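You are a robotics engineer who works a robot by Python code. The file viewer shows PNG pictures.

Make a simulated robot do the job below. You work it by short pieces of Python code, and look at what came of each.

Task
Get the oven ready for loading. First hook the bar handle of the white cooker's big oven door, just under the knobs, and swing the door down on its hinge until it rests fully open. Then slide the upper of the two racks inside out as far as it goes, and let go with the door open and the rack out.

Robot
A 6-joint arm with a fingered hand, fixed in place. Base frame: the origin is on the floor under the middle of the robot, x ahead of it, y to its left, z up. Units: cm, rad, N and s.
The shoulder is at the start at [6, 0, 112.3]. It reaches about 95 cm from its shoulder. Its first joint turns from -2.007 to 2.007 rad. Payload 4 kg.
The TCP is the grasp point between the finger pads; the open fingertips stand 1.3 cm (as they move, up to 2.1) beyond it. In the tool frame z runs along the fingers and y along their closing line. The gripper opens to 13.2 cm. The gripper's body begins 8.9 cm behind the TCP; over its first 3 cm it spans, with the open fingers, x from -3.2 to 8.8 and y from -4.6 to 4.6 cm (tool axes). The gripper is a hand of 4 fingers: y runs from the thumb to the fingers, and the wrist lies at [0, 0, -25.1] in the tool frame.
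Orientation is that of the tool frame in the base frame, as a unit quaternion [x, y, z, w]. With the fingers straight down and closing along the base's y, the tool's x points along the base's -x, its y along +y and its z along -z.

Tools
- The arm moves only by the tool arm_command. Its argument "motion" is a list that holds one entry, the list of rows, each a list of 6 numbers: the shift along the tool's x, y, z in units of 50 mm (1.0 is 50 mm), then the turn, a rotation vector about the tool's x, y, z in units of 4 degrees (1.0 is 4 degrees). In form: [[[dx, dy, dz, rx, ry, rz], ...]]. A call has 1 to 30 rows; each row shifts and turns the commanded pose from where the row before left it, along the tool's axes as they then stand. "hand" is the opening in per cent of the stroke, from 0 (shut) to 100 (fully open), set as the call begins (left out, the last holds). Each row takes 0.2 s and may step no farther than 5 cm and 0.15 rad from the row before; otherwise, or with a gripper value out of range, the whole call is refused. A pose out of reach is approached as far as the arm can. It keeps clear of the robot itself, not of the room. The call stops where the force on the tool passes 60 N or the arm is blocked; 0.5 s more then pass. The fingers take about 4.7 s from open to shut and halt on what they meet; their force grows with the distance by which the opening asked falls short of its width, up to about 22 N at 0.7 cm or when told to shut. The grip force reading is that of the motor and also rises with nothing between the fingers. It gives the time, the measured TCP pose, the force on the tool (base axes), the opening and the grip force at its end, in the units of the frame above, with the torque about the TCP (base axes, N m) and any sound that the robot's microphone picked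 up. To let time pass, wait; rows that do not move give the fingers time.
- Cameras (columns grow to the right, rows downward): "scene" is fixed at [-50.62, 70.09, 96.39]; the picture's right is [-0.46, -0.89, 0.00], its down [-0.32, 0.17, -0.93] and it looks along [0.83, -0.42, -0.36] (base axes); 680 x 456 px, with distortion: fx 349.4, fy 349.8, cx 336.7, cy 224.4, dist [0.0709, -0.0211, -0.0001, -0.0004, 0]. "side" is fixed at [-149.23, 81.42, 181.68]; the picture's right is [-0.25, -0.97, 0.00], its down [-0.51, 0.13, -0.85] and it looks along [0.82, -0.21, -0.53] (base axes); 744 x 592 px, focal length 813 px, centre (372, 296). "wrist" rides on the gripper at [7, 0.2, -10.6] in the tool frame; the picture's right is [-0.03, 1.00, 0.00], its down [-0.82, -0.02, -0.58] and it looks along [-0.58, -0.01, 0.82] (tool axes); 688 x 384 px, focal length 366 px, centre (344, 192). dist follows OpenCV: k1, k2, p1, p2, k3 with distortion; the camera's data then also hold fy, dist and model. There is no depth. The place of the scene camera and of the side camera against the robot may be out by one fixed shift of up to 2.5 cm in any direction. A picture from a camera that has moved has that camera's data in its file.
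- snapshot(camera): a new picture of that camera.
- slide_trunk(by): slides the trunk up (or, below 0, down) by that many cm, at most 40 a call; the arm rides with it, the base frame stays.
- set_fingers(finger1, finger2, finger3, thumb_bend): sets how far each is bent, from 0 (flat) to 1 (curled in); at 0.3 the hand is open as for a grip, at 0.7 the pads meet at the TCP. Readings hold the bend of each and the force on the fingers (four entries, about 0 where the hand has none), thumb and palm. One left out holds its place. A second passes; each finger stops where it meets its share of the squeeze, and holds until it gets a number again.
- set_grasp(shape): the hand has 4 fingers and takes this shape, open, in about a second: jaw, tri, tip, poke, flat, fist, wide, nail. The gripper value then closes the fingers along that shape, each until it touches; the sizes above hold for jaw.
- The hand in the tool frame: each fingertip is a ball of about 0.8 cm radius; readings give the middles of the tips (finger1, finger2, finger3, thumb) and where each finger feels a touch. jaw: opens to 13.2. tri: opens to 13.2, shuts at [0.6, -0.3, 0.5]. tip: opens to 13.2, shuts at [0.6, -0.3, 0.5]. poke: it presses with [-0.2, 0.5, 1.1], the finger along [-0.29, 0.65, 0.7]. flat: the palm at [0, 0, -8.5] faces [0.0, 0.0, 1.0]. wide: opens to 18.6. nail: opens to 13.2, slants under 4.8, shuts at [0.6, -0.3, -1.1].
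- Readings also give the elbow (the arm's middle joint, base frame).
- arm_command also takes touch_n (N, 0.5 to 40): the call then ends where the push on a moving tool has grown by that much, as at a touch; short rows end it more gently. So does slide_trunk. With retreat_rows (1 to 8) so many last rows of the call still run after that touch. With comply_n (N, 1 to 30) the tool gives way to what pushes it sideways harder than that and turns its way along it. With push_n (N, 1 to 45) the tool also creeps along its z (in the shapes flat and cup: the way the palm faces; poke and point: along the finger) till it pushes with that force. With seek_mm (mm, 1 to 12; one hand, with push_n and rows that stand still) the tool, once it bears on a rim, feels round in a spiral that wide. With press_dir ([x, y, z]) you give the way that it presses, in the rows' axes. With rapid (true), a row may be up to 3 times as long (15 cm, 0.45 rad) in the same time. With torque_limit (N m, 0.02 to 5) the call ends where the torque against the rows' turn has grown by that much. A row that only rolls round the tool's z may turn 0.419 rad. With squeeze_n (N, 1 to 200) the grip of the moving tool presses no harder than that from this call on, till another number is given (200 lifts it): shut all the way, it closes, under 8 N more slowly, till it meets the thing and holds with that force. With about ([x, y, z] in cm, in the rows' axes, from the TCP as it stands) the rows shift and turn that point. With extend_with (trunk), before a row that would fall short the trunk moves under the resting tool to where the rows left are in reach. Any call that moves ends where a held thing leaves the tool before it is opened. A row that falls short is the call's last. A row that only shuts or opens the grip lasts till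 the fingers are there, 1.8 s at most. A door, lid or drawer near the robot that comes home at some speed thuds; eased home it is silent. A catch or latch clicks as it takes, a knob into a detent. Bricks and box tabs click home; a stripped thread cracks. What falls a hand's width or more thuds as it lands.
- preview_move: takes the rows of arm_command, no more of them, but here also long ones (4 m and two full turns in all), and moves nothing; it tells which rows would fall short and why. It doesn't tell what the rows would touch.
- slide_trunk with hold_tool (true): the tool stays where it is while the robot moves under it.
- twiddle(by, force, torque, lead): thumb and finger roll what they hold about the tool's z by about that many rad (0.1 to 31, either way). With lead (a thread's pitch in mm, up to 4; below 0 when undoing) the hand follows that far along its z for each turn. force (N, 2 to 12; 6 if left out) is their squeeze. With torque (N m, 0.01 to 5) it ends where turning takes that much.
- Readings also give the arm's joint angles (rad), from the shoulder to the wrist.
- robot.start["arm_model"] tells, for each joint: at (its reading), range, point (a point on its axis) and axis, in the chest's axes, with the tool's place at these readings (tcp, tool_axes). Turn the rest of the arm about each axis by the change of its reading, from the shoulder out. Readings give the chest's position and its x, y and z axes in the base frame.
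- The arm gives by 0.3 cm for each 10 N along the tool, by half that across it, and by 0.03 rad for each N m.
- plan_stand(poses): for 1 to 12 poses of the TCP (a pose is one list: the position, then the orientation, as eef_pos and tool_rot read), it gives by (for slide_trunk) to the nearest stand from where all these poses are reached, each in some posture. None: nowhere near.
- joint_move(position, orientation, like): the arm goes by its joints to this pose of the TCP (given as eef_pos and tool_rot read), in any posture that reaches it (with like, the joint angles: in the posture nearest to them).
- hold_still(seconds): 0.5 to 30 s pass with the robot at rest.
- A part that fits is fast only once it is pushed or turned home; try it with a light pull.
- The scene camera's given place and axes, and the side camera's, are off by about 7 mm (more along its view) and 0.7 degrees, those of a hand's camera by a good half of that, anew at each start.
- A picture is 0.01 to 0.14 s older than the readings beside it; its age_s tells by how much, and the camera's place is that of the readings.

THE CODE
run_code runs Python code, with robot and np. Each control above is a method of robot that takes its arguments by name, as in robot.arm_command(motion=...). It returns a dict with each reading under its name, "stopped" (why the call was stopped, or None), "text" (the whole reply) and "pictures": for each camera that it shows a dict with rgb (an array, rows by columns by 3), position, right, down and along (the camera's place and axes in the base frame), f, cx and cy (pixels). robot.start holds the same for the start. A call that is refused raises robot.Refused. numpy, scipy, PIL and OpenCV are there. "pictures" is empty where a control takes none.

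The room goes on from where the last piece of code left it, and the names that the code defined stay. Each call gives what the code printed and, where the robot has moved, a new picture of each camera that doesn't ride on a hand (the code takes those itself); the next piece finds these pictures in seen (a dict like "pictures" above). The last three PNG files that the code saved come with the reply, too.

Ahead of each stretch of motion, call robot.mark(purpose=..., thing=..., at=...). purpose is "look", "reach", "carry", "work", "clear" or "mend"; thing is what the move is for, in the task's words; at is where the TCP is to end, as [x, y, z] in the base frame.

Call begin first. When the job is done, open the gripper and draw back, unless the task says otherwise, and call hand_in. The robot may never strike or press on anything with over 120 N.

Request:
begin()

```text
The code runs in /workdir/runs/start0.
t: 0.0
eef_pos: [1.9, 48.24, 100.99]
tool_rot: [0.0, 1.0, 0.0, 0.0]
ft_force: [-0.3, 0.5, 0.0]
wrist_torque: [0.01, 0.01, 0.03]
gripper_width: 13.18
grasp_force: 0.0
shape: jaw
bend: [0.3, 0.3, 0.3, 0.3]
finger forces: [0.1, 0.0, 0.0, 0.0, 0.0, 0.0]
fingertips: [[1.73, 7.35, 0.54], [-1.83, 7.35, 0.51], [-1.8, -7.4, 0.54], [1.84, -7.42, 0.54]]
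joint angles: [-1.655, 0.557, 0.0, 1.752, 0.0, 0.834, 0.084]
elbow: [3.79, 23.57, 143.5]
trunk travel left (down, up): [-83.0, 16.0]
chest position: [-0.1, 0.08, 112.28]
chest axes: [[1.0, 0.0, 0.0], [0.0, 1.0, 0.0], [0.0, 0.0, 1.0]]
at 0 s; pictures: scene, side
```

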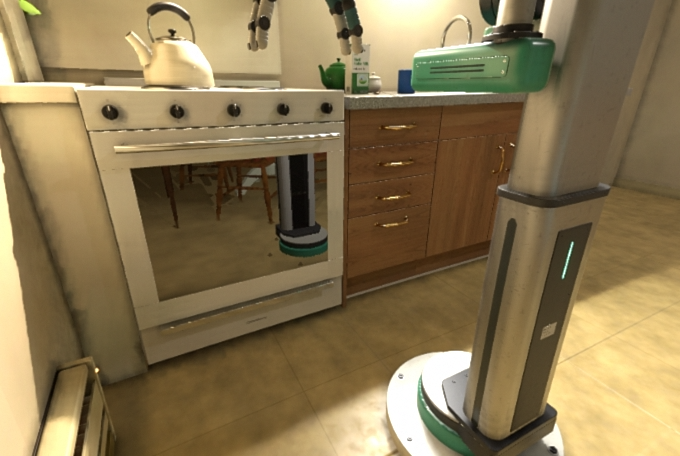

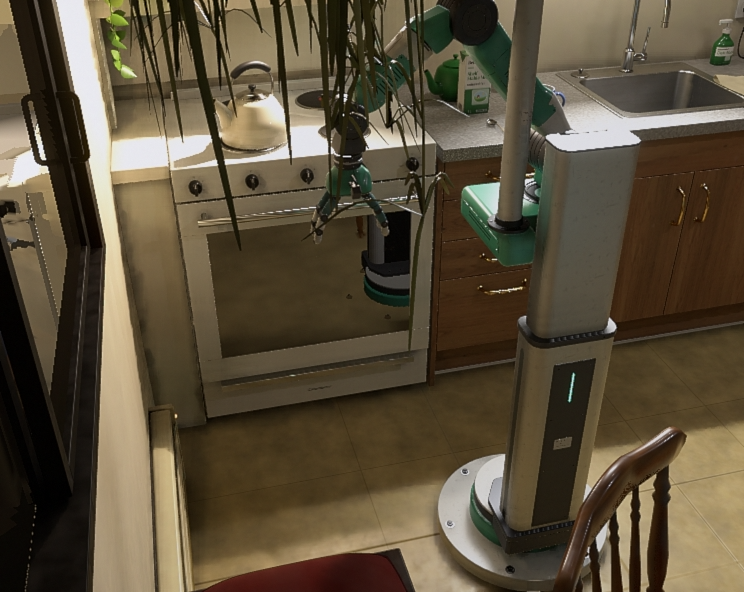

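```python
import numpy as np, cv2, json
from PIL import Image
s=robot.start
print(s.keys())
for k,v in s.items():
    if k not in('pictures',): print(k,v)
for n,p in s['pictures'].items():
    print(n,{k:v for k,v in p.items() if k!='rgb'})
def save(rgb,name,box=None,sc=2):
    im=Image.fromarray(np.asarray(rgb).astype(np.uint8))
    if box: im=im.crop(box)
    im=im.resize((int(im.width*sc),int(im.height*sc)),Image.LANCZOS); im.save(name)
save(s['pictures']['scene']['rgb'],'a.png',(60,60,380,380),3.5)
save(s['pictures']['side']['rgb'],'b.png',(150,120,470,440),3.5)
w=robot.snapshot(camera='wrist')
print({k:v for k,v in w['pictures']['wrist'].items() if k!='rgb'})
save(w['pictures']['wrist']['rgb'],'c.png')
```

```text
dict_keys(['stopped', 'text', 't', 'eef_pos', 'tool_rot', 'ft_force', 'wrist_torque', 'gripper_width', 'grasp_force', 'shape', 'bend', 'finger forces', 'fingertips', 'joint angles', 'elbow', 'trunk travel left (down, up)', 'chest position', 'chest axes', 'pictures', 'arm_model'])
stopped None
text t: 0.0
eef_pos: [1.9, 48.24, 100.99]
tool_rot: [0.0, 1.0, 0.0, 0.0]
ft_force: [-0.3, 0.5, 0.0]
wrist_torque: [0.01, 0.01, 0.03]
gripper_width: 13.18
grasp_force: 0.0
shape: jaw
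bend: [0.3, 0.3, 0.3, 0.3]
finger forces: [0.1, 0.0, 0.0, 0.0, 0.0, 0.0]
fingertips: [[1.73, 7.35, 0.54], [-1.83, 7.35, 0.51], [-1.8, -7.4, 0.54], [1.84, -7.42, 0.54]]
joint angles: [-1.655, 0.557, 0.0, 1.752, 0.0, 0.834, 0.084]
elbow: [3.79, 23.57, 143.5]
trunk travel left (down, up): [-83.0, 16.0]
chest position: [-0.1, 0.08, 112.28]
chest axes: [[1.0, 0.0, 0.0], [0.0, 1.0, 0.0], [0.0, 0.0, 1.0]]
t 0.0
eef_pos [1.9, 48.24, 100.99]
tool_rot [0.0, 1.0, 0.0, 0.0]
ft_force [-0.3, 0.5, 0.0]
wrist_torque [0.01, 0.01, 0.03]
gripper_width 13.18
grasp_force 0.0
shape jaw
bend [0.3, 0.3, 0.3, 0.3]
finger forces [0.1, 0.0, 0.0, 0.0, 0.0, 0.0]
fingertips [[1.73, 7.35, 0.54], [-1.83, 7.35, 0.51], [-1.8, -7.4, 0.54], [1.84, -7.42, 0.54]]
joint angles [-1.655, 0.557, 0.0, 1.752, 0.0, 0.834, 0.084]
elbow [3.79, 23.57, 143.5]
trunk travel left (down, up) [-83.0, 16.0]
chest position [-0.1, 0.08, 112.28]
chest axes [[1.0, 0.0, 0.0], [0.0, 1.0, 0.0], [0.0, 0.0, 1.0]]
arm_model {'at': [-1.65475, 0.55589, 0.0, 1.75179, 0.0, 0.83392, 0.08395], 'range': [[-1.95477, 1.95477], [-0.31416, 2.70526], [0.0, 0.0], [0.03491, 2.56563], [-2.86234, 2.86234], [-2.00713, 2.00713], [-3.00197, 3.00197]], 'point': [[6.0, 0.0, -10.0], [6.0, 0.0, 0.0], [5.48, 6.15, 9.93], [4.01, 23.66, 31.15], [3.2, 33.24, 27.45], [1.94, 48.3, 13.74], [1.94, 48.3, 6.74]], 'axis': [[0.0, 0.0, -1.0], [-0.9965, -0.0838, 0.0], [0.0, 0.0, 0.0], [-0.9965, -0.0838, 0.0], [-0.0621, 0.7379, -0.672], [-0.9965, -0.0839, 0.0], [0.0, 0.0, -1.0]], 'slides': [False, False, False, False, False, False, False], 'tcp': [1.94, 48.3, -11.4], 'tool_axes': [[-1.0, -0.0001, 0.0], [-0.0001, 1.0, 0.0], [0.0, 0.0, -1.0]]}
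scene {'position': array([-50.62,  70.09,  96.39]), 'right': array([-0.4555, -0.8902,  0.    ]), 'down': array([-0.3248,  0.1662, -0.9311]), 'along': array([ 0.8289, -0.4241, -0.3648]), 'f': 349.4, 'cx': 336.7, 'cy': 224.4, 'fy': 349.8, 'dist': array([ 0.0709, -0.0211, -0.0001, -0.0004,  0.    ]), 'model': 'radial', 'age_s': 0.103}
wrist {'position': array([ -5.04,  48.6 , 111.54]), 'right': array([2.560e-02, 9.997e-01, 2.000e-04]), 'down': array([ 0.816 , -0.021 ,  0.5775]), 'along': array([ 0.5773, -0.0147, -0.8163]), 'f': 365.7, 'cx': 344.0, 'cy': 192.0, 'age_s': 0.091}
side {'position': array([-149.23,   81.42,  181.68]), 'right': array([-0.2526, -0.9676,  0.    ]), 'down': array([-0.5112,  0.1335, -0.8491]), 'along': array([ 0.8215, -0.2145, -0.5283]), 'f': 813.3, 'cx': 372.0, 'cy': 296.0, 'age_s': 0.096}
{'position': array([ -5.04,  48.6 , 111.54]), 'right': array([2.560e-02, 9.997e-01, 2.000e-04]), 'down': array([ 0.816 , -0.021 ,  0.5775]), 'along': array([ 0.5773, -0.0147, -0.8163]), 'f': 365.7, 'cx': 344.0, 'cy': 192.0, 'age_s': 0.091}
at 0 s; pictures: a.png, b.png, c.png
```

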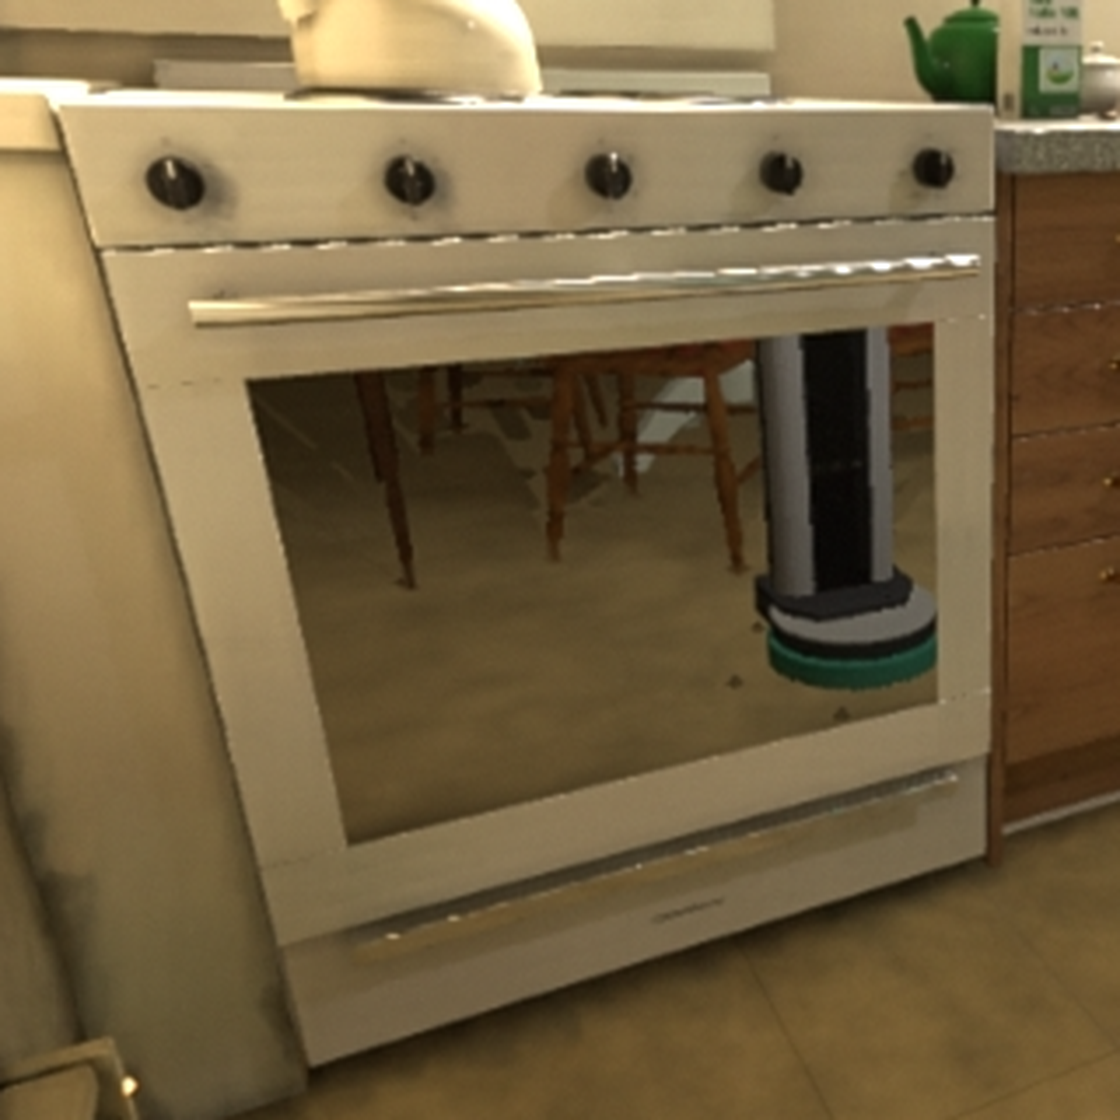

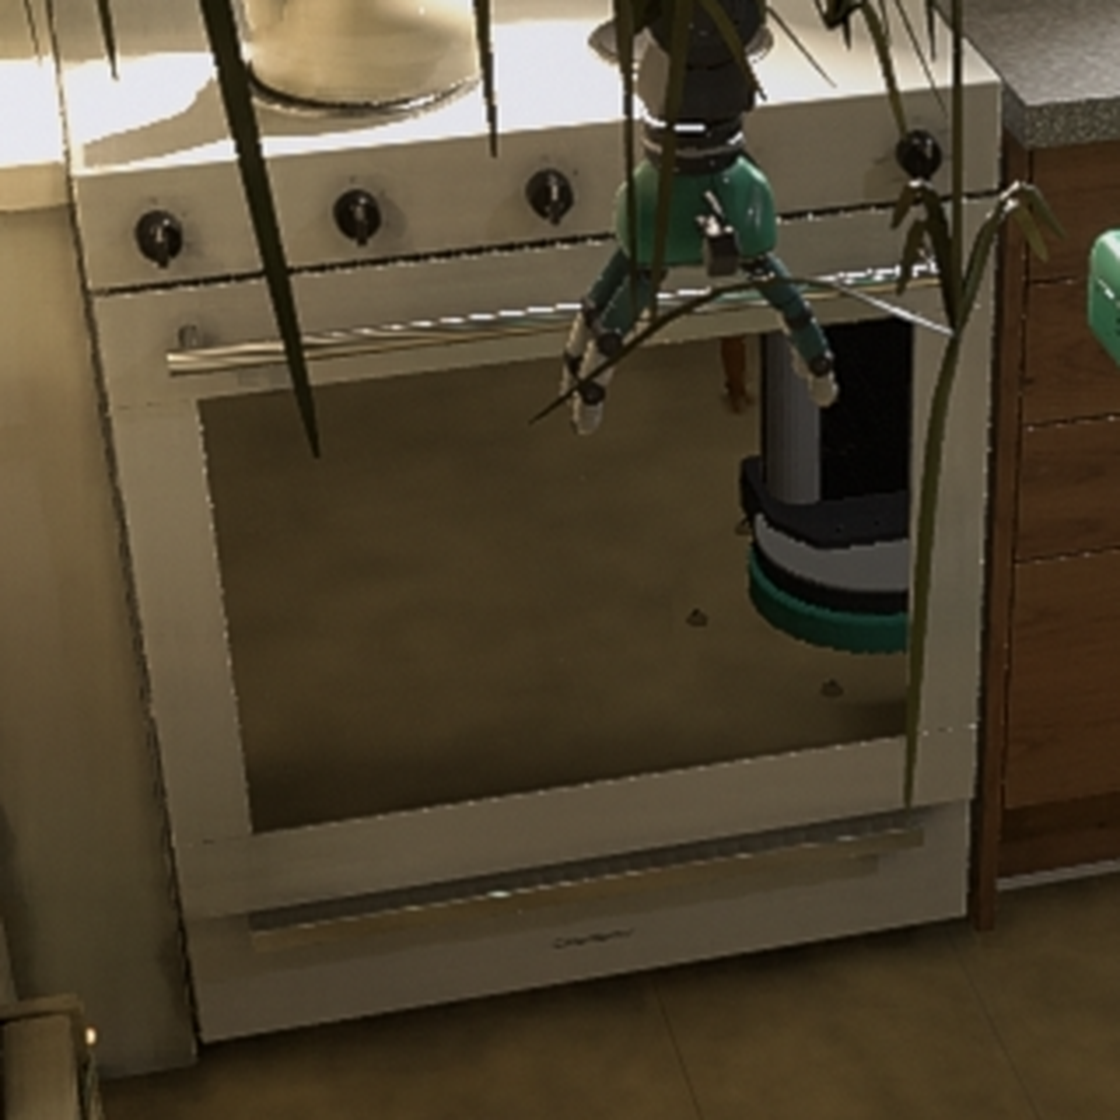

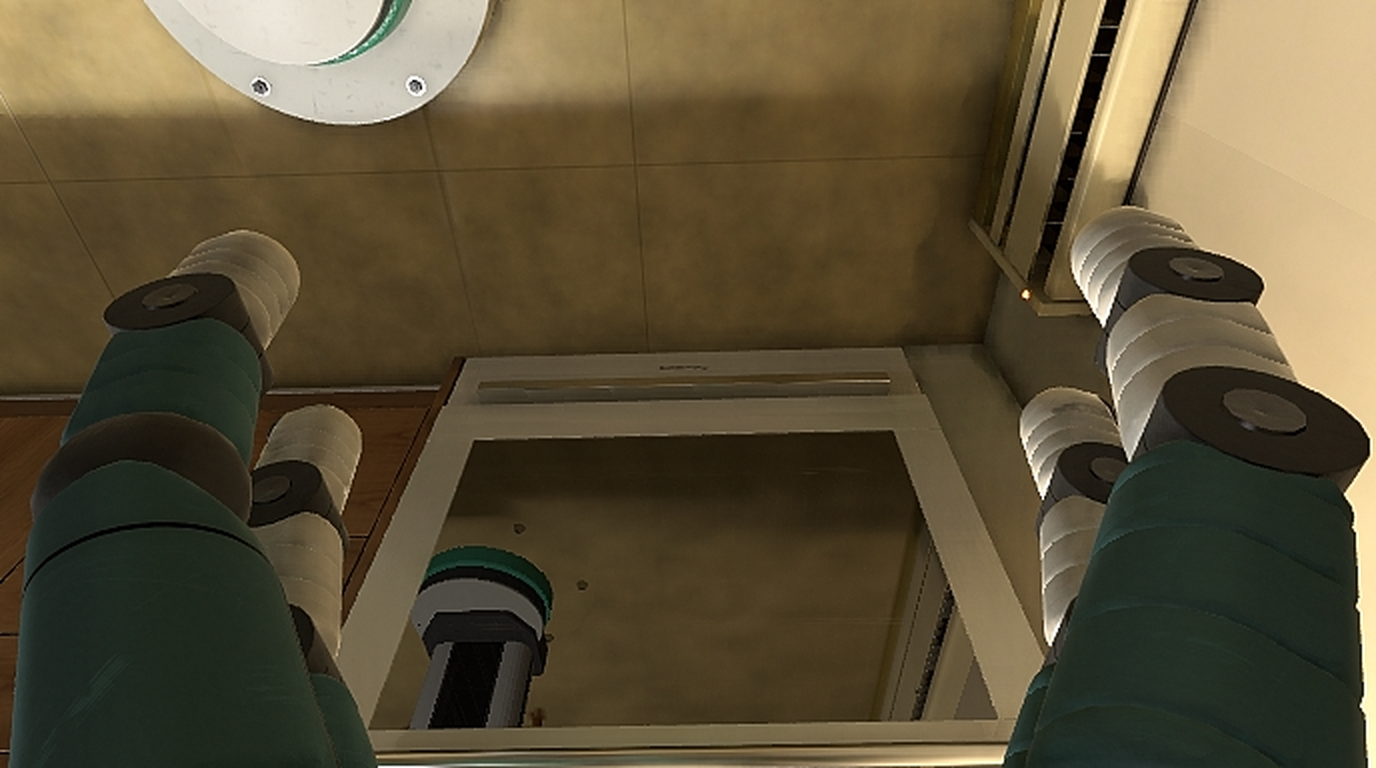

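```python
from scipy.spatial.transform import Rotation as Rot
def ray(p,u,v):
    fx=p['f'];fy=p.get('fy',fx)
    if 'dist' in p:
        K=np.array([[fx,0,p['cx']],[0,fy,p['cy']],[0,0,1.]])
        x,y=cv2.undistortPoints(np.array([[[u,v]]],float),K,np.array(p['dist']))[0,0]
    else: x,y=(u-p['cx'])/fx,(v-p['cy'])/fy
    d=np.array(p['along'])+x*np.array(p['right'])+y*np.array(p['down'])
    return np.array(p['position'],float),d/np.linalg.norm(d)
def proj(p,P):
    d=np.array(P,float)-p['position']; c=np.array([d@p['right'],d@p['down'],d@p['along']])
    fx=p['f'];fy=p.get('fy',fx)
    K=np.array([[fx,0,p['cx']],[0,fy,p['cy']],[0,0,1.]])
    return cv2.projectPoints(c[None],np.zeros(3),np.zeros(3),K,np.array(p.get('dist',np.zeros(5)),float))[0][0,0]
def tri(rays):
    A=np.zeros((3,3));b=np.zeros(3)
    for o,d in rays:
        M=np.eye(3)-np.outer(d,d);A+=M;b+=M@o
    P=np.linalg.solve(A,b)
    return P,[round(float(np.linalg.norm(np.cross(P-o,d))),2) for o,d in rays]
def hit(r,ax,val):
    o,d=r;return o+d*(val-o[ax])/d[ax]
np.set_printoptions(precision=2,suppress=True)
P0=s['pictures']
sc=lambda u,v:ray(P0['scene'],60+u/3.5-.5,60+v/3.5-.5)
sd=lambda u,v:ray(P0['side'],150+u/3.5-.5,120+v/3.5-.5)
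wr=lambda u,v:ray(P0['wrist'],u/2-.5,v/2-.5)
pts={'gTL':[sc(246,380),sd(198,399),wr(997,719)],'gTR':[sc(934,322),sd(912,320),wr(370,729)],
'gBL':[sc(347,846),sd(252,833),wr(893,430)],'gBR':[sc(938,702),sd(905,735),wr(473,440)],
'dBL':[sc(279,945),sd(186,915),wr(925,394)],'dBR':[sc(989,752),sd(970,798),wr(443,405)],
'cBL':[sc(309,1067),sd(202,1043),wr(902,348)],'cBR':[sc(985,855),sd(967,915),wr(465,358)],
'hL':[sc(193,313),sd(168,363)],'hR':[sc(979,265),sd(942,273)],'dTL':[sc(101,251),sd(90,294)],'dTR':[sc(995,216),sd(1000,195)],
'k1':[sc(176,182),sd(159,237)],'k3':[sc(609,175),sd(549,195)],'k5':[sc(934,168),sd(919,153)],'tL':[sc(60,107),sd(76,176)],'tR':[sc(994,105),sd(1000,82)]}
for k,r in pts.items(): print(k,*tri(r))
```

```text
gTL [59.5  75.55 75.18] [0.8, 0.64, 0.77]
gTR [60.37 16.37 74.87] [1.02, 1.39, 0.97]
gBL [58.68 75.47 33.37] [0.95, 0.43, 0.53]
gBR [59.73 16.32 32.86] [1.28, 1.52, 0.6]
dBL [58.64 82.01 25.37] [0.93, 0.35, 0.61]
dBR [59.7   9.76 24.63] [1.37, 1.59, 0.7]
cBL [60.15 82.23 10.12] [0.93, 0.69, 0.33]
cBR [61.44  9.01  9.24] [1.6, 1.67, 0.64]
hL [54.63 77.76 81.44] [0.54, 0.54]
hR [56.72 13.89 81.05] [0.32, 0.32]
dTL [60.57 82.84 85.23] [0.46, 0.46]
dTR [64.8   7.01 84.31] [1.12, 1.12]
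k1 [59.5  77.19 89.91] [0.58, 0.58]
k3 [60.91 46.45 89.74] [0.79, 0.79]
k5 [63.54 14.65 89.3 ] [0.96, 0.96]
tL [61.31 82.85 94.79] [0.66, 0.66]
tR [63.83  7.77 94.86] [1.07, 1.07]
at 0 s; pictures: none, as the robot has not moved
```

```python
R0=Rot.from_quat(s['tool_rot']).as_matrix(); tips=[np.array(s['eef_pos'])+R0@np.array(t) for t in s['fingertips']]
for n in ['scene','side','wrist']:
    print(n,[proj(P0[n],t) for t in tips])
save(P0['scene']['rgb'],'a.png',(230,0,390,90),7)
save(P0['side']['rgb'],'b.png',(290,150,410,260),8)
im=np.zeros((1200,1500,3),np.uint8)
A=cv2.resize(np.asarray(P0['scene']['rgb'])[0:456,370:680],None,fx=2.5,fy=2.5,interpolation=cv2.INTER_CUBIC)
B=cv2.resize(np.asarray(P0['side']['rgb'])[0:592,380:700],None,fx=2,fy=2,interpolation=cv2.INTER_CUBIC)
im[:A.shape[0],:A.shape[1]]=A; im[:B.shape[0],800:800+B.shape[1]]=B
Image.fromarray(im).save('c.png')
```

```text
scene [array([258.83,  51.54]), array([251.8 ,  53.23]), array([344.88,  57.64]), array([356.58,  56.  ])]
side [array([311.45, 244.46]), array([308.26, 236.7 ]), array([374.91, 228.9 ]), array([379.35, 236.43])]
wrist [array([561.72, 121.66]), array([532.5 , 208.27]), array([150.09, 214.91]), array([113.03, 129.21])]
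at 0 s; pictures: a.png, b.png, c.png
```

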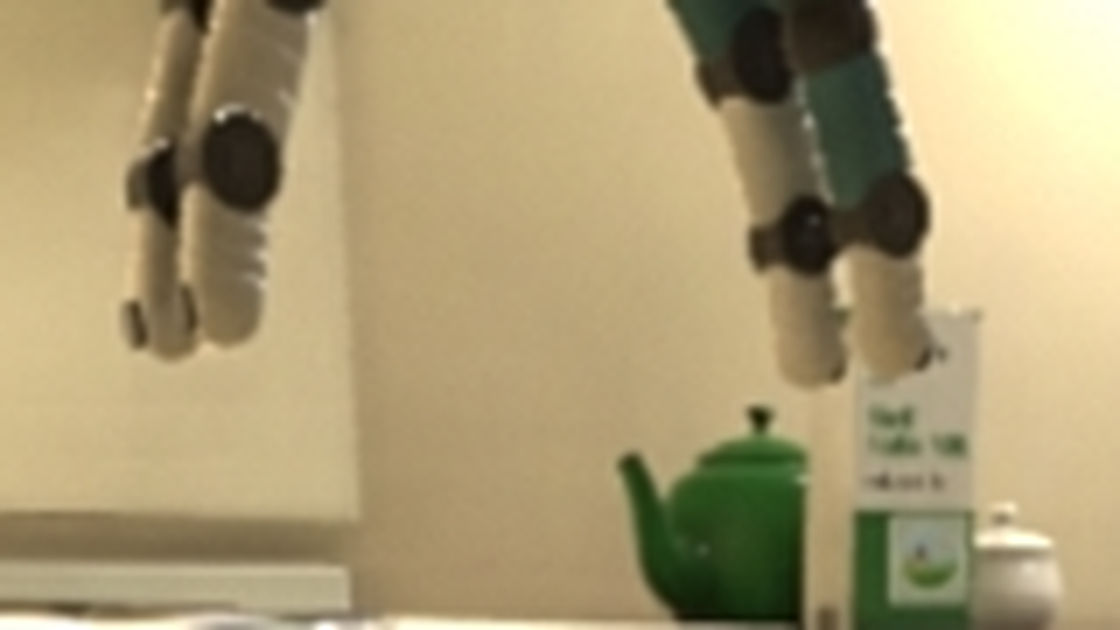

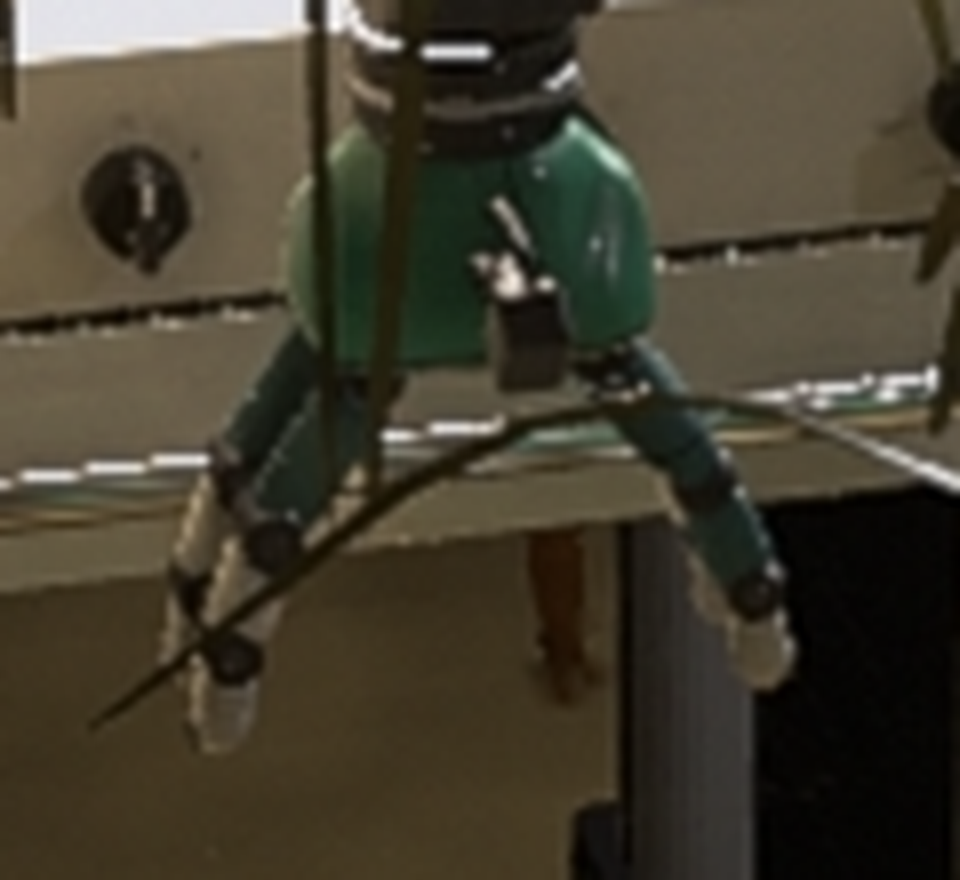

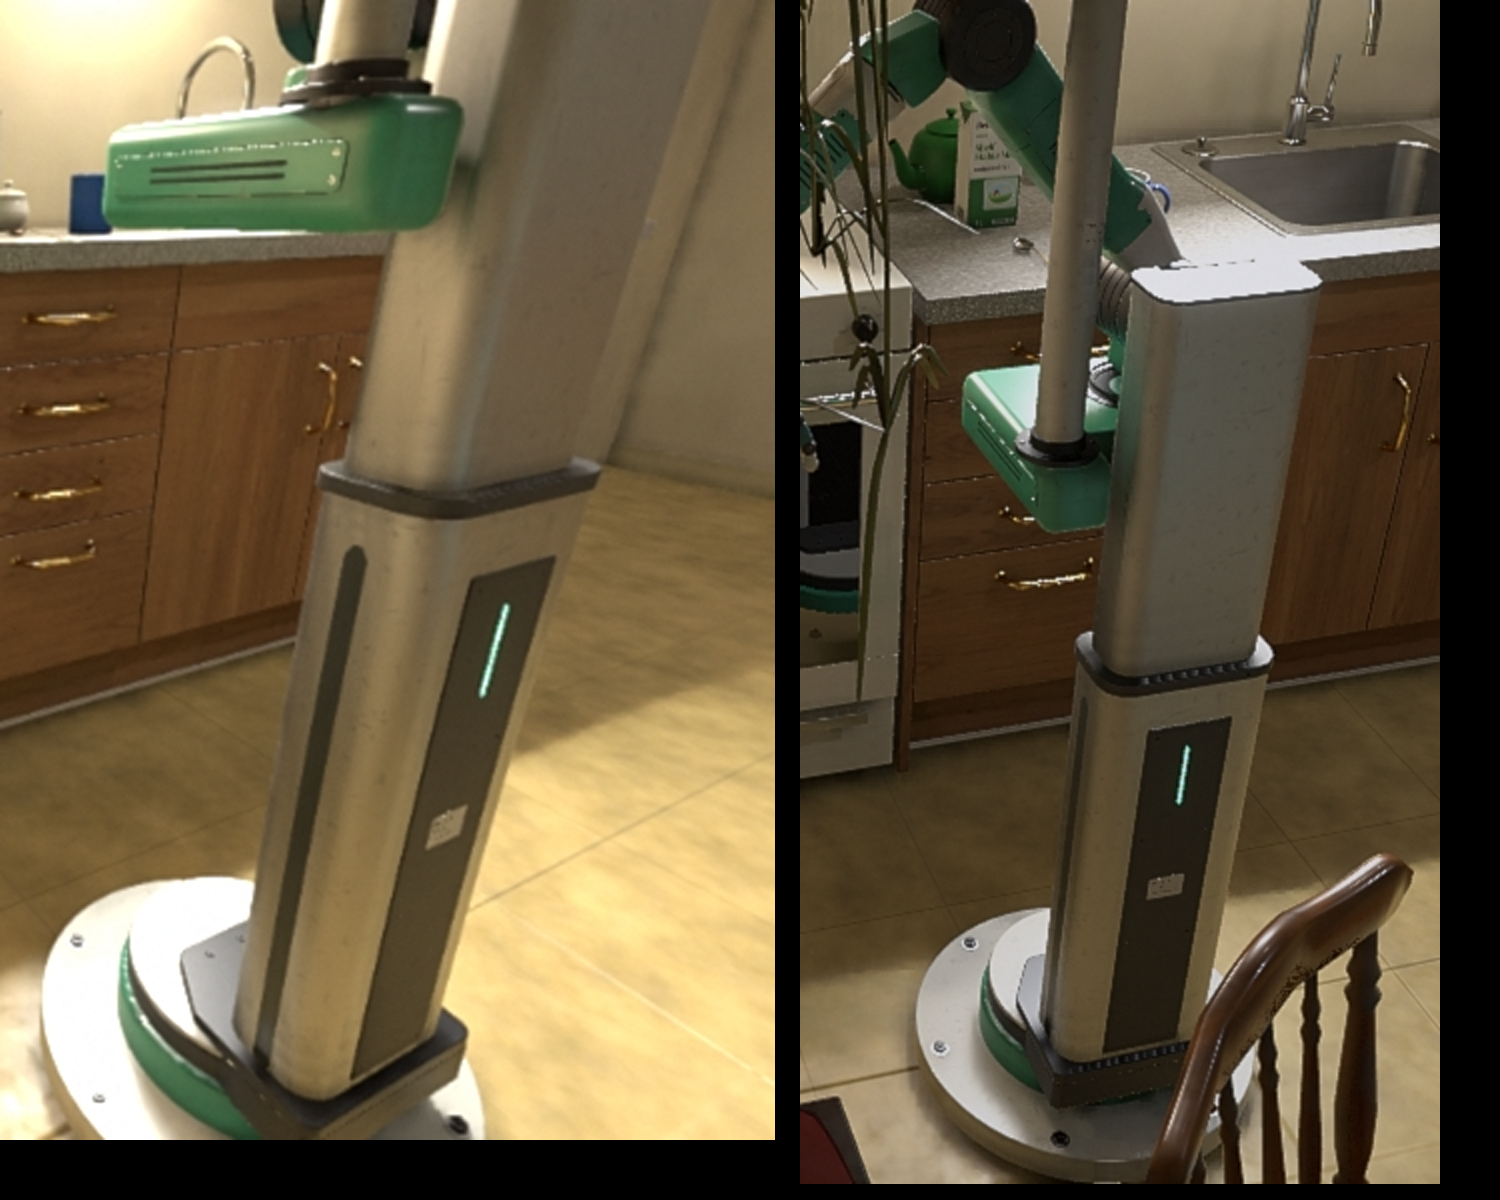

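```python
from scipy.optimize import least_squares
SC=lambda u,v:('scene',60+u/3.5-.5,60+v/3.5-.5)
SD=lambda u,v:('side',150+u/3.5-.5,120+v/3.5-.5)
WR=lambda u,v:('wrist',u/2-.5,v/2-.5)
obs={'gTL':[SC(246,380),SD(198,399),WR(997,719)],'gTR':[SC(934,322),SD(912,320),WR(370,729)],
'gBL':[SC(347,846),SD(252,833),WR(893,430)],'gBR':[SC(938,702),SD(905,735),WR(473,440)],
'dBL':[SC(279,945),SD(186,915),WR(925,394)],'dBR':[SC(989,752),SD(970,798),WR(443,405)],
'cBL':[SC(309,1067),SD(202,1043),WR(902,348)],'cBR':[SC(985,855),SD(967,915),WR(465,358)],
'hL':[SC(193,313),SD(168,363)],'hR':[SC(979,265),SD(942,273)],'dTL':[SC(101,251),SD(90,294)],'dTR':[SC(995,216),SD(1000,195)],
'k1':[SC(176,182),SD(159,237)],'k3':[SC(609,175),SD(549,195)],'k5':[SC(934,168),SD(919,153)],'tL':[SC(60,107),SD(76,176)],'tR':[SC(994,105),SD(1000,82)]}
S2=lambda u,v:('scene',370+u/2.5-.5,v/2.5-.5); D2=lambda u,v:('side',380+(u-800)/2-.5,v/2-.5)
bolts={30:[S2(77,940),D2(969,942),WR(416,86)],90:[S2(98,1099),D2(939,1047)],150:[S2(457,1124),D2(1060,1139)],-30:[WR(261,87)]}
S3=lambda u,v:('scene',230+u/7-.5,v/7-.5); D3=lambda u,v:('side',290+u/8-.5,150+v/8-.5)
tipobs=[(0,S3(226,312),1),(1,S3(170,327),1),(2,S3(808,352),1),(3,S3(890,345),1),(0,D3(220,722),1),(3,D3(762,658),1),(0,WR(1128,258),5),(3,WR(248,280),5),(1,WR(1063,430),5),(2,WR(318,448),5)]
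names=list(obs); cams=['scene','side','wrist']
def adj(p,x):
    q=dict(p);R=Rot.from_rotvec(x[3:6]).as_matrix()
    q['position']=np.array(p['position'])+x[:3]
    for k in('right','down','along'): q[k]=R@np.array(p[k])
    return q
def res(x):
    C={n:adj(P0[n],x[6*i:6*i+6]) for i,n in enumerate(cams)}
    sh=x[18:21]; rb,zb=x[21:23]; X={n:x[23+3*i:26+3*i] for i,n in enumerate(names)}
    r=[]
    for n in names:
        for c,u,v in obs[n]: r+=list((proj(C[c],X[n])-[u,v])/0.7)
    for a,o in bolts.items():
        for c,u,v in o: r+=list((proj(C[c],[rb*np.cos(np.radians(a)),rb*np.sin(np.radians(a)),zb])-[u,v])/0.8)
    for i,(c,u,v),sg in tipobs: r+=list((proj(C[c],tips[i])-[u,v])/sg)
    r+=list((x[0:3]-sh)/.7)+list((x[6:9]-sh)/.7)+list(sh/1.5)+list(x[12:15]/.35)
    r+=list(x[3:6]/.012)+list(x[9:12]/.012)+list(x[15:18]/.007)
    for a,b in[('gTL','gBL'),('gTR','gBR')]: r+=list((X[a]-X[b])[:2]/.1)
    for a,b in[('gTL','gTR'),('gBL','gBR'),('hL','hR'),('cBL','cBR'),('k1','k5')]: r.append((X[a]-X[b])[2]/.1)
    return np.array(r)
x0=np.r_[np.zeros(21),20,2,np.concatenate([tri(pts[n])[0] for n in names])]
o=least_squares(res,x0,loss='soft_l1');x=o.x
print(o.cost,np.abs(o.fun).max())
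for i,n in enumerate(cams): print(n,x[6*i:6*i+3],np.degrees(x[6*i+3:6*i+6]))
print(x[18:23])
for i,n in enumerate(names): print(n,x[23+3*i:26+3*i])
CX={n:x[6*i:6*i+6].copy() for i,n in enumerate(cams)}
C={n:adj(P0[n],CX[n]) for n in cams}
print(np.round(o.fun,1))
```

```text
133.15873621606738 68.19246910156096
scene [-0.88  1.33 -0.74] [ 0.1   0.29 -0.65]
side [-0.63  0.4  -0.66] [ 0.2  -0.03  0.21]
wrist [-0.48 -0.2   0.05] [ 0.19 -0.5   0.04]
[-0.68  0.74 -0.64 21.6   6.  ]
gTL [62.64 76.64 73.24]
gTR [62.58 15.65 73.22]
gBL [62.62 76.66 29.49]
gBR [62.58 15.6  29.5 ]
dBL [62.34 83.49 21.3 ]
dBR [62.4   8.84 21.16]
cBL [63.98 83.72  5.51]
cBR [64.05  8.15  5.5 ]
hL [57.04 78.68 79.58]
hR [57.07 14.61 79.6 ]
dTL [63.33 83.84 83.37]
dTR [63.54  7.9  83.28]
k1 [61.85 78.05 88.24]
k3 [61.8  46.91 88.33]
k5 [62.62 15.42 88.24]
tL [63.55 83.82 93.28]
tR [62.77  8.56 93.79]
[  0.    0.2   0.    0.3   0.3  -0.2  -0.2   0.5   0.4  -1.4  -0.6  -0.1
   0.7  -0.    0.   -0.2   0.2   0.5  -0.1  -0.   -0.6   0.2   0.6  -0.2
   0.6  -0.5  -0.1   1.5   0.6   0.4   0.1   0.1  -0.1  -0.   -0.1   0.
  -0.    0.5  -0.4  -0.6  -0.6  -0.2   0.8  -0.5  -0.3   0.2   0.2   0.
  -0.2  -0.3   0.3   0.   -4.8   0.    1.4   0.4  -0.5   0.3   0.7  -0.3
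   0.3   0.2  -0.3  -0.2  -0.1   0.2   0.2  -0.1  -0.2  -0.    0.2   0.
  -0.2  -0.2   0.1   0.1   0.3  -0.2  -0.4   0.2   0.3   0.1  -0.2  -0.1
  -0.5   0.   -1.6   0.2   0.2  -1.1   2.4  -1.2   0.1   0.5 -68.2  46.3
   1.7  -1.4  -0.7   0.9  -0.4  -0.5   0.2  -0.6   0.3   0.9   0.3   0.
  -0.3   0.1  -0.3   0.1  -0.5   0.4  -0.1  -0.2   0.2  -0.2  -0.   -0.6
  -0.3   0.8  -0.1   0.1  -0.5  -0.   -0.5   0.5  -0.4  -1.4  -0.6   0.2
   0.2   0.4  -0.9   0.3  -0.    0.3   0.5  -1.2   0.1   0.2  -0.2   0.
   0.6   0.3  -0.2  -0.2   0.    0. ]
at 0 s; pictures: none, as the robot has not moved
```

```python
bolts[150]=[D2(1060,1139)]; bolts[-150]=[S2(457,1124)]
obs['hR']=[SC(979,265),SD(952,272)]
o=least_squares(res,x,loss='soft_l1');x=o.x
print(o.cost,np.abs(o.fun).max(),x[18:23])
for i,n in enumerate(names): print(n,x[23+3*i:26+3*i])
CX={n:x[6*i:6*i+6].copy() for i,n in enumerate(cams)}
C={n:adj(P0[n],CX[n]) for n in cams}
def T(*ob): return tri([ray(C[c],u,v) for c,u,v in ob])
print('box front-left top',T(S2(108,130),D2(965,375)))
print('box front-left bot',T(S2(106,226),D2(965,425)))
print('box rear-left bot',T(S2(420,230),D2(1045,530)))
print('radiator top corner',T(('scene',97,370),('side',176,416),WR(1026,294)))
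print('wall floor corner',hit(ray(C['wrist'],*WR(985,343)[1:]),2,0))
# finger joints in tool frame
def tool_hit(p,pose,u,v,xv):
    o,d=ray(p,u,v);R=Rot.from_quat(pose['tool_rot']).as_matrix()
    return hit((R.T@(o-np.array(pose['eef_pos'])),R.T@d),0,xv)
for nm,(u,v) in dict(dip=(1196,268),pip=(1265,410),tdip=(168,298)).items():
    print(nm,[tool_hit(C['wrist'],s,u/2-.5,v/2-.5,xv) for xv in (2.6,2.9,3.2)])
am=s['arm_model']; Q0=np.array(am['at']);AX=np.array(am['axis']);PT=np.array(am['point']);RG=np.array(am['range'])
def fk(q,h,full=False):
    R=np.eye(3);t=np.zeros(3);J=[]
    for i in range(7):
        J.append(R@PT[i]+t+[0,0,h])
        if i==2: continue
        Ri=Rot.from_rotvec(AX[i]/np.linalg.norm(AX[i])*(q[i]-Q0[i])).as_matrix()
        t=t+R@(PT[i]-Ri@PT[i]);R=R@Ri
    p=R@np.array(am['tcp'])+t+[0,0,h];Rt=R@np.array(am['tool_axes']).T
    return (p,Rt,np.array(J)) if full else (p,Rt)
idx=[0,1,3,4,5,6]
def ik(p,R,h,q0):
    def f(z):
        q=np.zeros(7);q[idx]=z;pp,RR=fk(q,h)
        return np.r_[pp-p,30*Rot.from_matrix(RR@R.T).as_rotvec()]
    o=least_squares(f,np.clip(np.array(q0)[idx],RG[idx,0]+1e-4,RG[idx,1]-1e-4),bounds=(RG[idx,0],RG[idx,1]))
    q=np.zeros(7);q[idx]=o.x;return q,np.linalg.norm(o.fun)
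for q3 in [0.035,.1,.2,.3,.5,1,2.56]:
    q=Q0.copy();q[3]=q3;J=fk(q,0,True)[2];print(q3,np.linalg.norm(J[5]-J[1]))
save(P0['scene']['rgb'],'a.png',(80,95,200,175),9)
save(P0['side']['rgb'],'b.png',(165,165,285,245),9)
```

```text
15.948071108000374 1.7559009307918978 [-0.8   0.26 -0.03 21.57  5.29]
gTL [62.65 77.07 72.78]
gTR [62.83 15.89 72.75]
gBL [62.62 77.11 28.73]
gBR [62.82 15.82 28.75]
dBL [62.2  83.99 20.51]
dBR [62.42  9.11 20.56]
cBL [63.72 84.22  4.69]
cBR [64.16  8.37  4.69]
hL [57.2  79.08 79.11]
hR [57.46 14.02 79.12]
dTL [63.54 84.3  82.87]
dTR [63.97  8.15 82.81]
k1 [62.06 78.48 87.78]
k3 [62.07 47.25 87.88]
k5 [63.06 15.68 87.78]
tL [63.78 84.28 92.82]
tR [63.28  8.8  93.34]
box front-left top (array([ 15.37,  18.04, 101.65]), [0.17, 0.17])
box front-left bot (array([16.27, 17.01, 94.33]), [0.17, 0.17])
box rear-left bot (array([-13.44,  18.07,  95.31]), [1.32, 1.32])
radiator top corner (array([42.37, 92.77, 24.88]), [0.06, 0.15, 0.2])
wall floor corner [ 66.14 100.84   0.  ]
dip [array([ 2.6 ,  7.14, -1.35]), array([ 2.9 ,  6.69, -1.93]), array([ 3.2 ,  6.25, -2.51])]
pip [array([ 2.6 ,  6.03, -4.57]), array([ 2.9 ,  5.65, -4.95]), array([ 3.2 ,  5.28, -5.33])]
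tdip [array([ 2.6 , -7.14, -1.62]), array([ 2.9 , -6.69, -2.18]), array([ 3.2 , -6.23, -2.75])]
0.035 69.12031905186802
0.1 69.28798012958455
0.2 69.40536638435066
0.3 69.35214679854684
0.5 68.73489622086953
1 64.2706386793028
2.56 28.263739439579542
at 0 s; pictures: a.png, b.png
```

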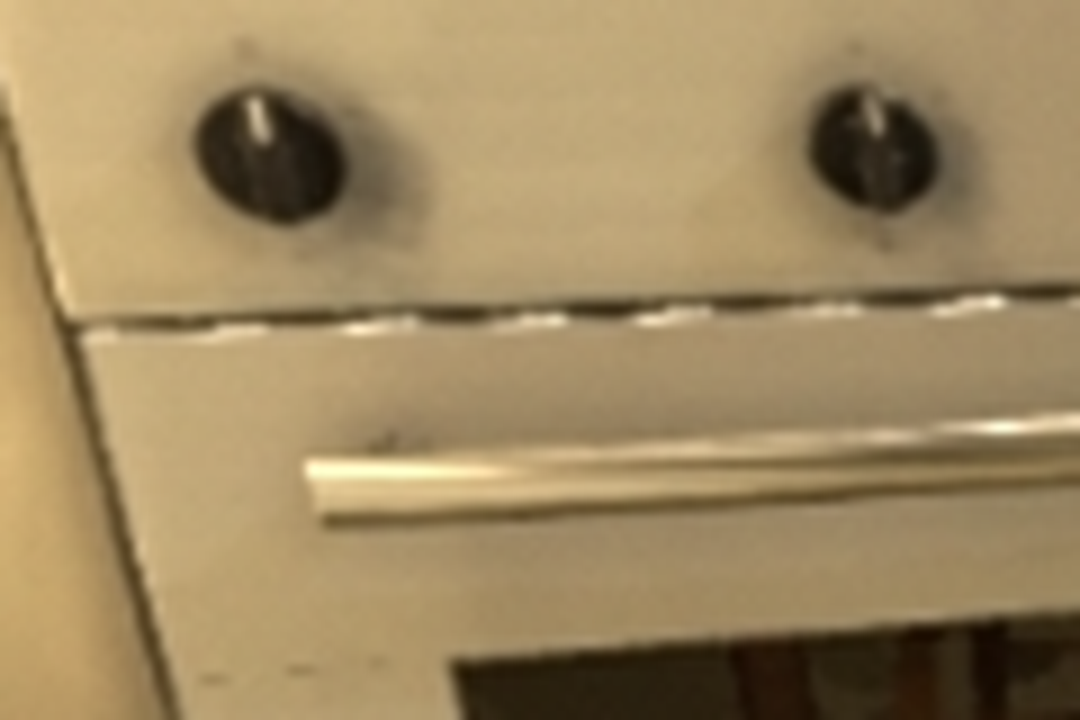

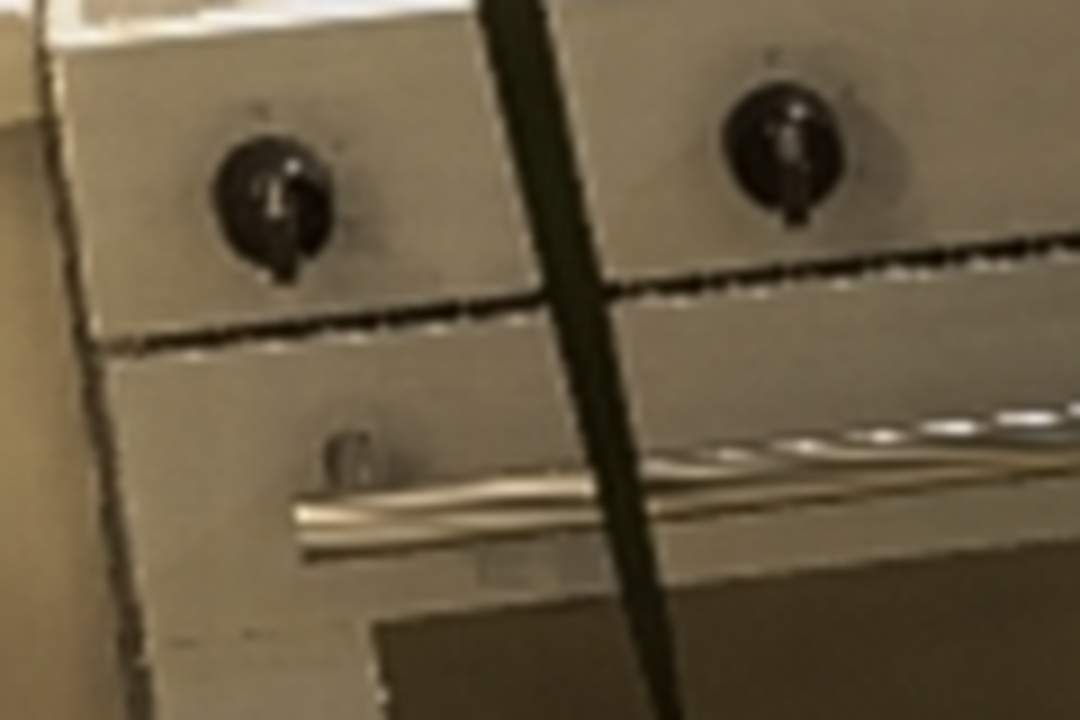

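```python
from scipy.spatial.transform import Slerp
def ori(p,psi):
    p,psi=np.radians([p,psi])
    z=np.array([np.cos(psi)*np.cos(p),np.sin(psi),-np.cos(psi)*np.sin(p)]);y=np.array([np.sin(p),0,np.cos(p)])
    return np.c_[np.cross(y,z),y,z]
H=np.array([64.5,21.5]);B0=np.array([57.3,79.1])
def bar(th,Hh=None,B=None):
    Hh=H if Hh is None else Hh; B=B0 if B is None else np.array(B)
    t=np.radians(th);d=B-Hh
    return Hh+np.array([d[0]*np.cos(t)-d[1]*np.sin(t),d[0]*np.sin(t)+d[1]*np.cos(t)])
def doorpose(th):
    p=np.interp(th,[0,30,45,60,75,90],[40,40,37,29,17,3]);psi=np.interp(th,[0,20,65,90],[0,0,30,30])
    z0=np.interp(th,[0,20,65,90],[-2,-2.2,-3.7,-3.7]);yb=np.interp(th,[0,30,80],[57,57,59])
    R=ori(p,psi);b=bar(th)
    return np.array([b[0],yb,b[1]])-z0*R[:,2],R
def pose_of(r): return np.array(r['eef_pos'],float),Rot.from_quat(r['tool_rot']).as_matrix()
def rows_for(start,poses):
    p,R=start;rows=[]
    for pp,RR in poses:
        rows.append(list(map(float,np.r_[R.T@(pp-p)/5,np.degrees(Rot.from_matrix(R.T@RR).as_rotvec())/4])));p,R=pp,RR
    return rows
def ease(n):
    t=np.arange(1,n+1)/n;return t*t*(3-2*t)
def line(a,b,n,e=True):
    sl=Slerp([0,1],Rot.from_matrix([a[1],b[1]]))
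    return [(a[0]+(b[0]-a[0])*t,sl(t).as_matrix()) for t in (ease(n) if e else np.arange(1,n+1)/n)]
def show(r):
    print({k:r[k] for k in r if k not in('text','pictures','chest axes','arm_model')})
g=doorpose(0);pre=(g[0]-12*g[1][:,2],g[1])
q=Q0.copy()
for pp,RR in line(pose_of(s),pre,10):
    q,e=ik(pp,RR,85,q);print(pp,q,round(e,2))
for th in range(0,91,5):
    h=85 if th<=72 else 60
    pp,RR=doorpose(th);q,e=ik(pp,RR,h,q);print(th,pp,q,round(e,2))
print(robot.plan_stand(poses=[list(map(float,np.r_[doorpose(t)[0],Rot.from_matrix(doorpose(t)[1]).as_quat()])) for t in (0,20,45,70)])['text'])
print(robot.plan_stand(poses=[list(map(float,np.r_[doorpose(t)[0],Rot.from_matrix(doorpose(t)[1]).as_quat()])) for t in (72,80,85,90)])['text'])
```

```text
[  3.24  48.49 100.56] [-1.64  0.4   0.    1.09 -0.02  1.64  0.11] 0.0
[ 6.86 49.15 99.38] [-1.59  0.37  0.    1.18 -0.08  1.53  0.17] 0.0
[12.21 50.13 97.65] [-1.53  0.35  0.    1.28 -0.16  1.38  0.29] 0.0
[18.7  51.32 95.55] [-1.45  0.36  0.    1.36 -0.28  1.23  0.47] 0.0
[25.77 52.62 93.26] [-1.38  0.41  0.    1.41 -0.44  1.09  0.71] 0.0
[32.84 53.92 90.97] [-1.31  0.5   0.    1.39 -0.61  1.    0.99] 0.0
[39.33 55.11 88.87] [-1.25  0.61  0.    1.32 -0.76  0.98  1.25] 0.0
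[44.67 56.09 87.14] [-1.21  0.73  0.    1.19 -0.87  1.    1.43] 0.0
[48.3  56.75 85.96] [-1.18  0.83  0.    1.06 -0.92  1.05  1.53] 0.0
[49.64 57.   85.53] [-1.17  0.87  0.    1.01 -0.93  1.07  1.56] 0.0
0 [58.83 57.   77.81] [-1.04  1.1   0.    0.78 -0.93  0.97  1.47] 0.0
5 [53.88 57.   76.94] [-1.11  1.01  0.    1.   -1.    0.95  1.65] 0.0
10 [49.02 57.   75.62] [-1.18  0.96  0.    1.15 -1.06  0.95  1.8 ] 0.0
15 [44.28 57.   73.89] [-1.25  0.94  0.    1.26 -1.1   0.96  1.94] 0.0
20 [39.72 57.   71.75] [-1.32  0.94  0.    1.35 -1.12  0.97  2.06] 0.0
25 [35.44 57.14 69.14] [-1.39  0.94  0.    1.47 -1.2   0.92  2.23] 0.0
30 [31.39 57.29 66.17] [-1.46  0.96  0.    1.55 -1.29  0.88  2.41] 0.0
35 [27.63 57.67 62.88] [-1.53  1.01  0.    1.6  -1.4   0.88  2.6 ] 0.0
40 [24.16 58.06 59.28] [-1.59  1.08  0.    1.62 -1.49  0.88  2.77] 0.0
45 [21.   58.47 55.39] [-1.65  1.17  0.    1.61 -1.58  0.9   2.91] 0.0
50 [18.23 58.89 51.31] [-1.71  1.29  0.    1.55 -1.63  0.96  3.  ] 0.24
55 [15.82 59.33 47.02] [-1.77  1.43  0.    1.41 -1.63  1.02  3.  ] 1.14
60 [13.78 59.79 42.53] [-1.81  1.58  0.    1.25 -1.65  1.07  3.  ] 1.51
65 [12.16 60.25 37.96] [-1.85  1.75  0.    1.07 -1.7   1.13  3.  ] 1.03
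70 [10.9  60.45 33.29] [-1.88  1.95  0.    0.78 -1.66  1.19  2.9 ] 0.0
75 [10.06 60.65 28.52] [-1.91  1.41  0.    1.45 -1.7   1.27  3.  ] 0.08
80 [ 9.66 60.85 23.73] [-1.92  1.58  0.    1.26 -1.69  1.34  2.95] 0.0
85 [ 9.67 60.85 18.92] [-1.93  1.77  0.    1.01 -1.69  1.4   2.85] 0.0
90 [10.1  60.85 14.13] [-1.92  2.02  0.    0.61 -1.7   1.45  2.66] 0.0
by: None
by: None
at 0 s; pictures: scene, side
```

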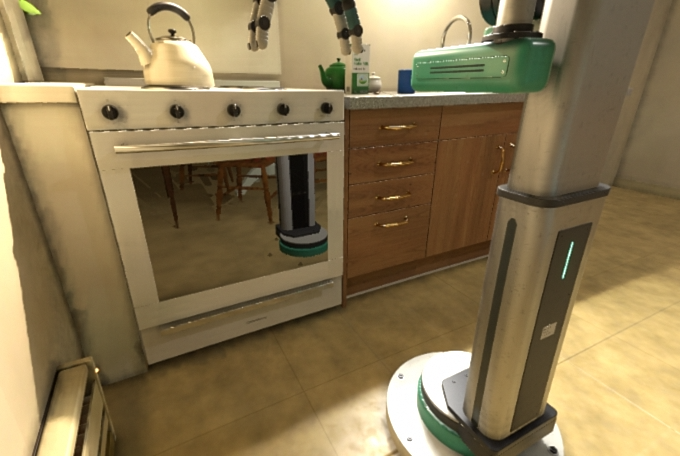

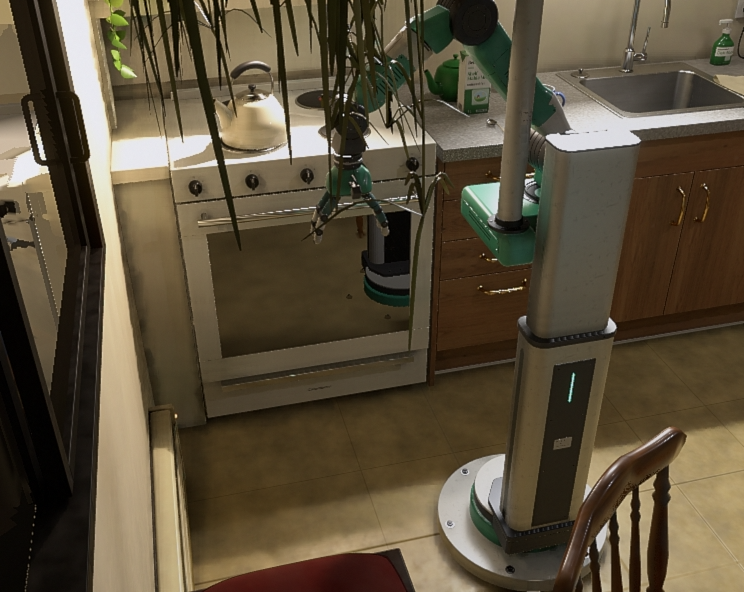

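```python
def P7(ps): return list(map(float,np.r_[ps[0],Rot.from_matrix(ps[1]).as_quat()]))
for t in (0,10,20,30,45,60,70,75,80,85,90):
    r=robot.plan_stand(poses=[P7(doorpose(t))]);print(t,r['text'])
for t in (0,45,70,90):
    r=robot.preview_move(motion=[rows_for(pose_of(s),[doorpose(t)])]);print(t,r['text'])
```

```text
0 by: None
10 by: -20.0
20 by: -20.0
30 by: -20.0
45 by: -20.0
60 by: -40.0
70 by: -50.0
75 by: None
80 by: None
85 by: None
90 by: None
0 every row is in reach
fingertips at the last pose, as now bent (base frame): [[64.0, 58.9, 83.1], [64.0, 55.3, 83.1], [54.5, 55.3, 71.7], [54.5, 58.9, 71.7]]
45 would fall short: row 1 (row 1: the arm would meet the robot's body; short by 1.5 cm and 0.052 rad; the last pose is in reach with the trunk moved by -5.0 cm; with extend_with the robot looks for a place from which the rows are in reach)
fingertips at the last pose, as now bent (base frame): [[25.5, 60.4, 61.2], [26.3, 56.9, 60.6], [17.4, 56.9, 48.8], [16.6, 60.4, 49.4]]
70 would fall short: row 1 (row 1: the arm would meet the robot's body; short by 21.2 cm and 0.524 rad; the last pose is in reach with the trunk moved by -35.0 cm; with extend_with the robot looks for a place from which the rows are in reach)
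fingertips at the last pose, as now bent (base frame): [[13.2, 62.3, 40.3], [14.8, 59.2, 39.6], [9.5, 59.2, 25.8], [7.9, 62.3, 26.4]]
90 would fall short: row 1 (row 1: the arm would meet the robot's body; short by 39.5 cm and 0.803 rad; no clear posture reaches the last pose from here; with extend_with the robot looks for a place from which the rows are in reach)
fingertips at the last pose, as now bent (base frame): [[10.1, 62.7, 21.4], [11.9, 59.6, 21.4], [11.1, 59.6, 6.6], [9.3, 62.7, 6.7]]
at 0 s; pictures: scene, side
```

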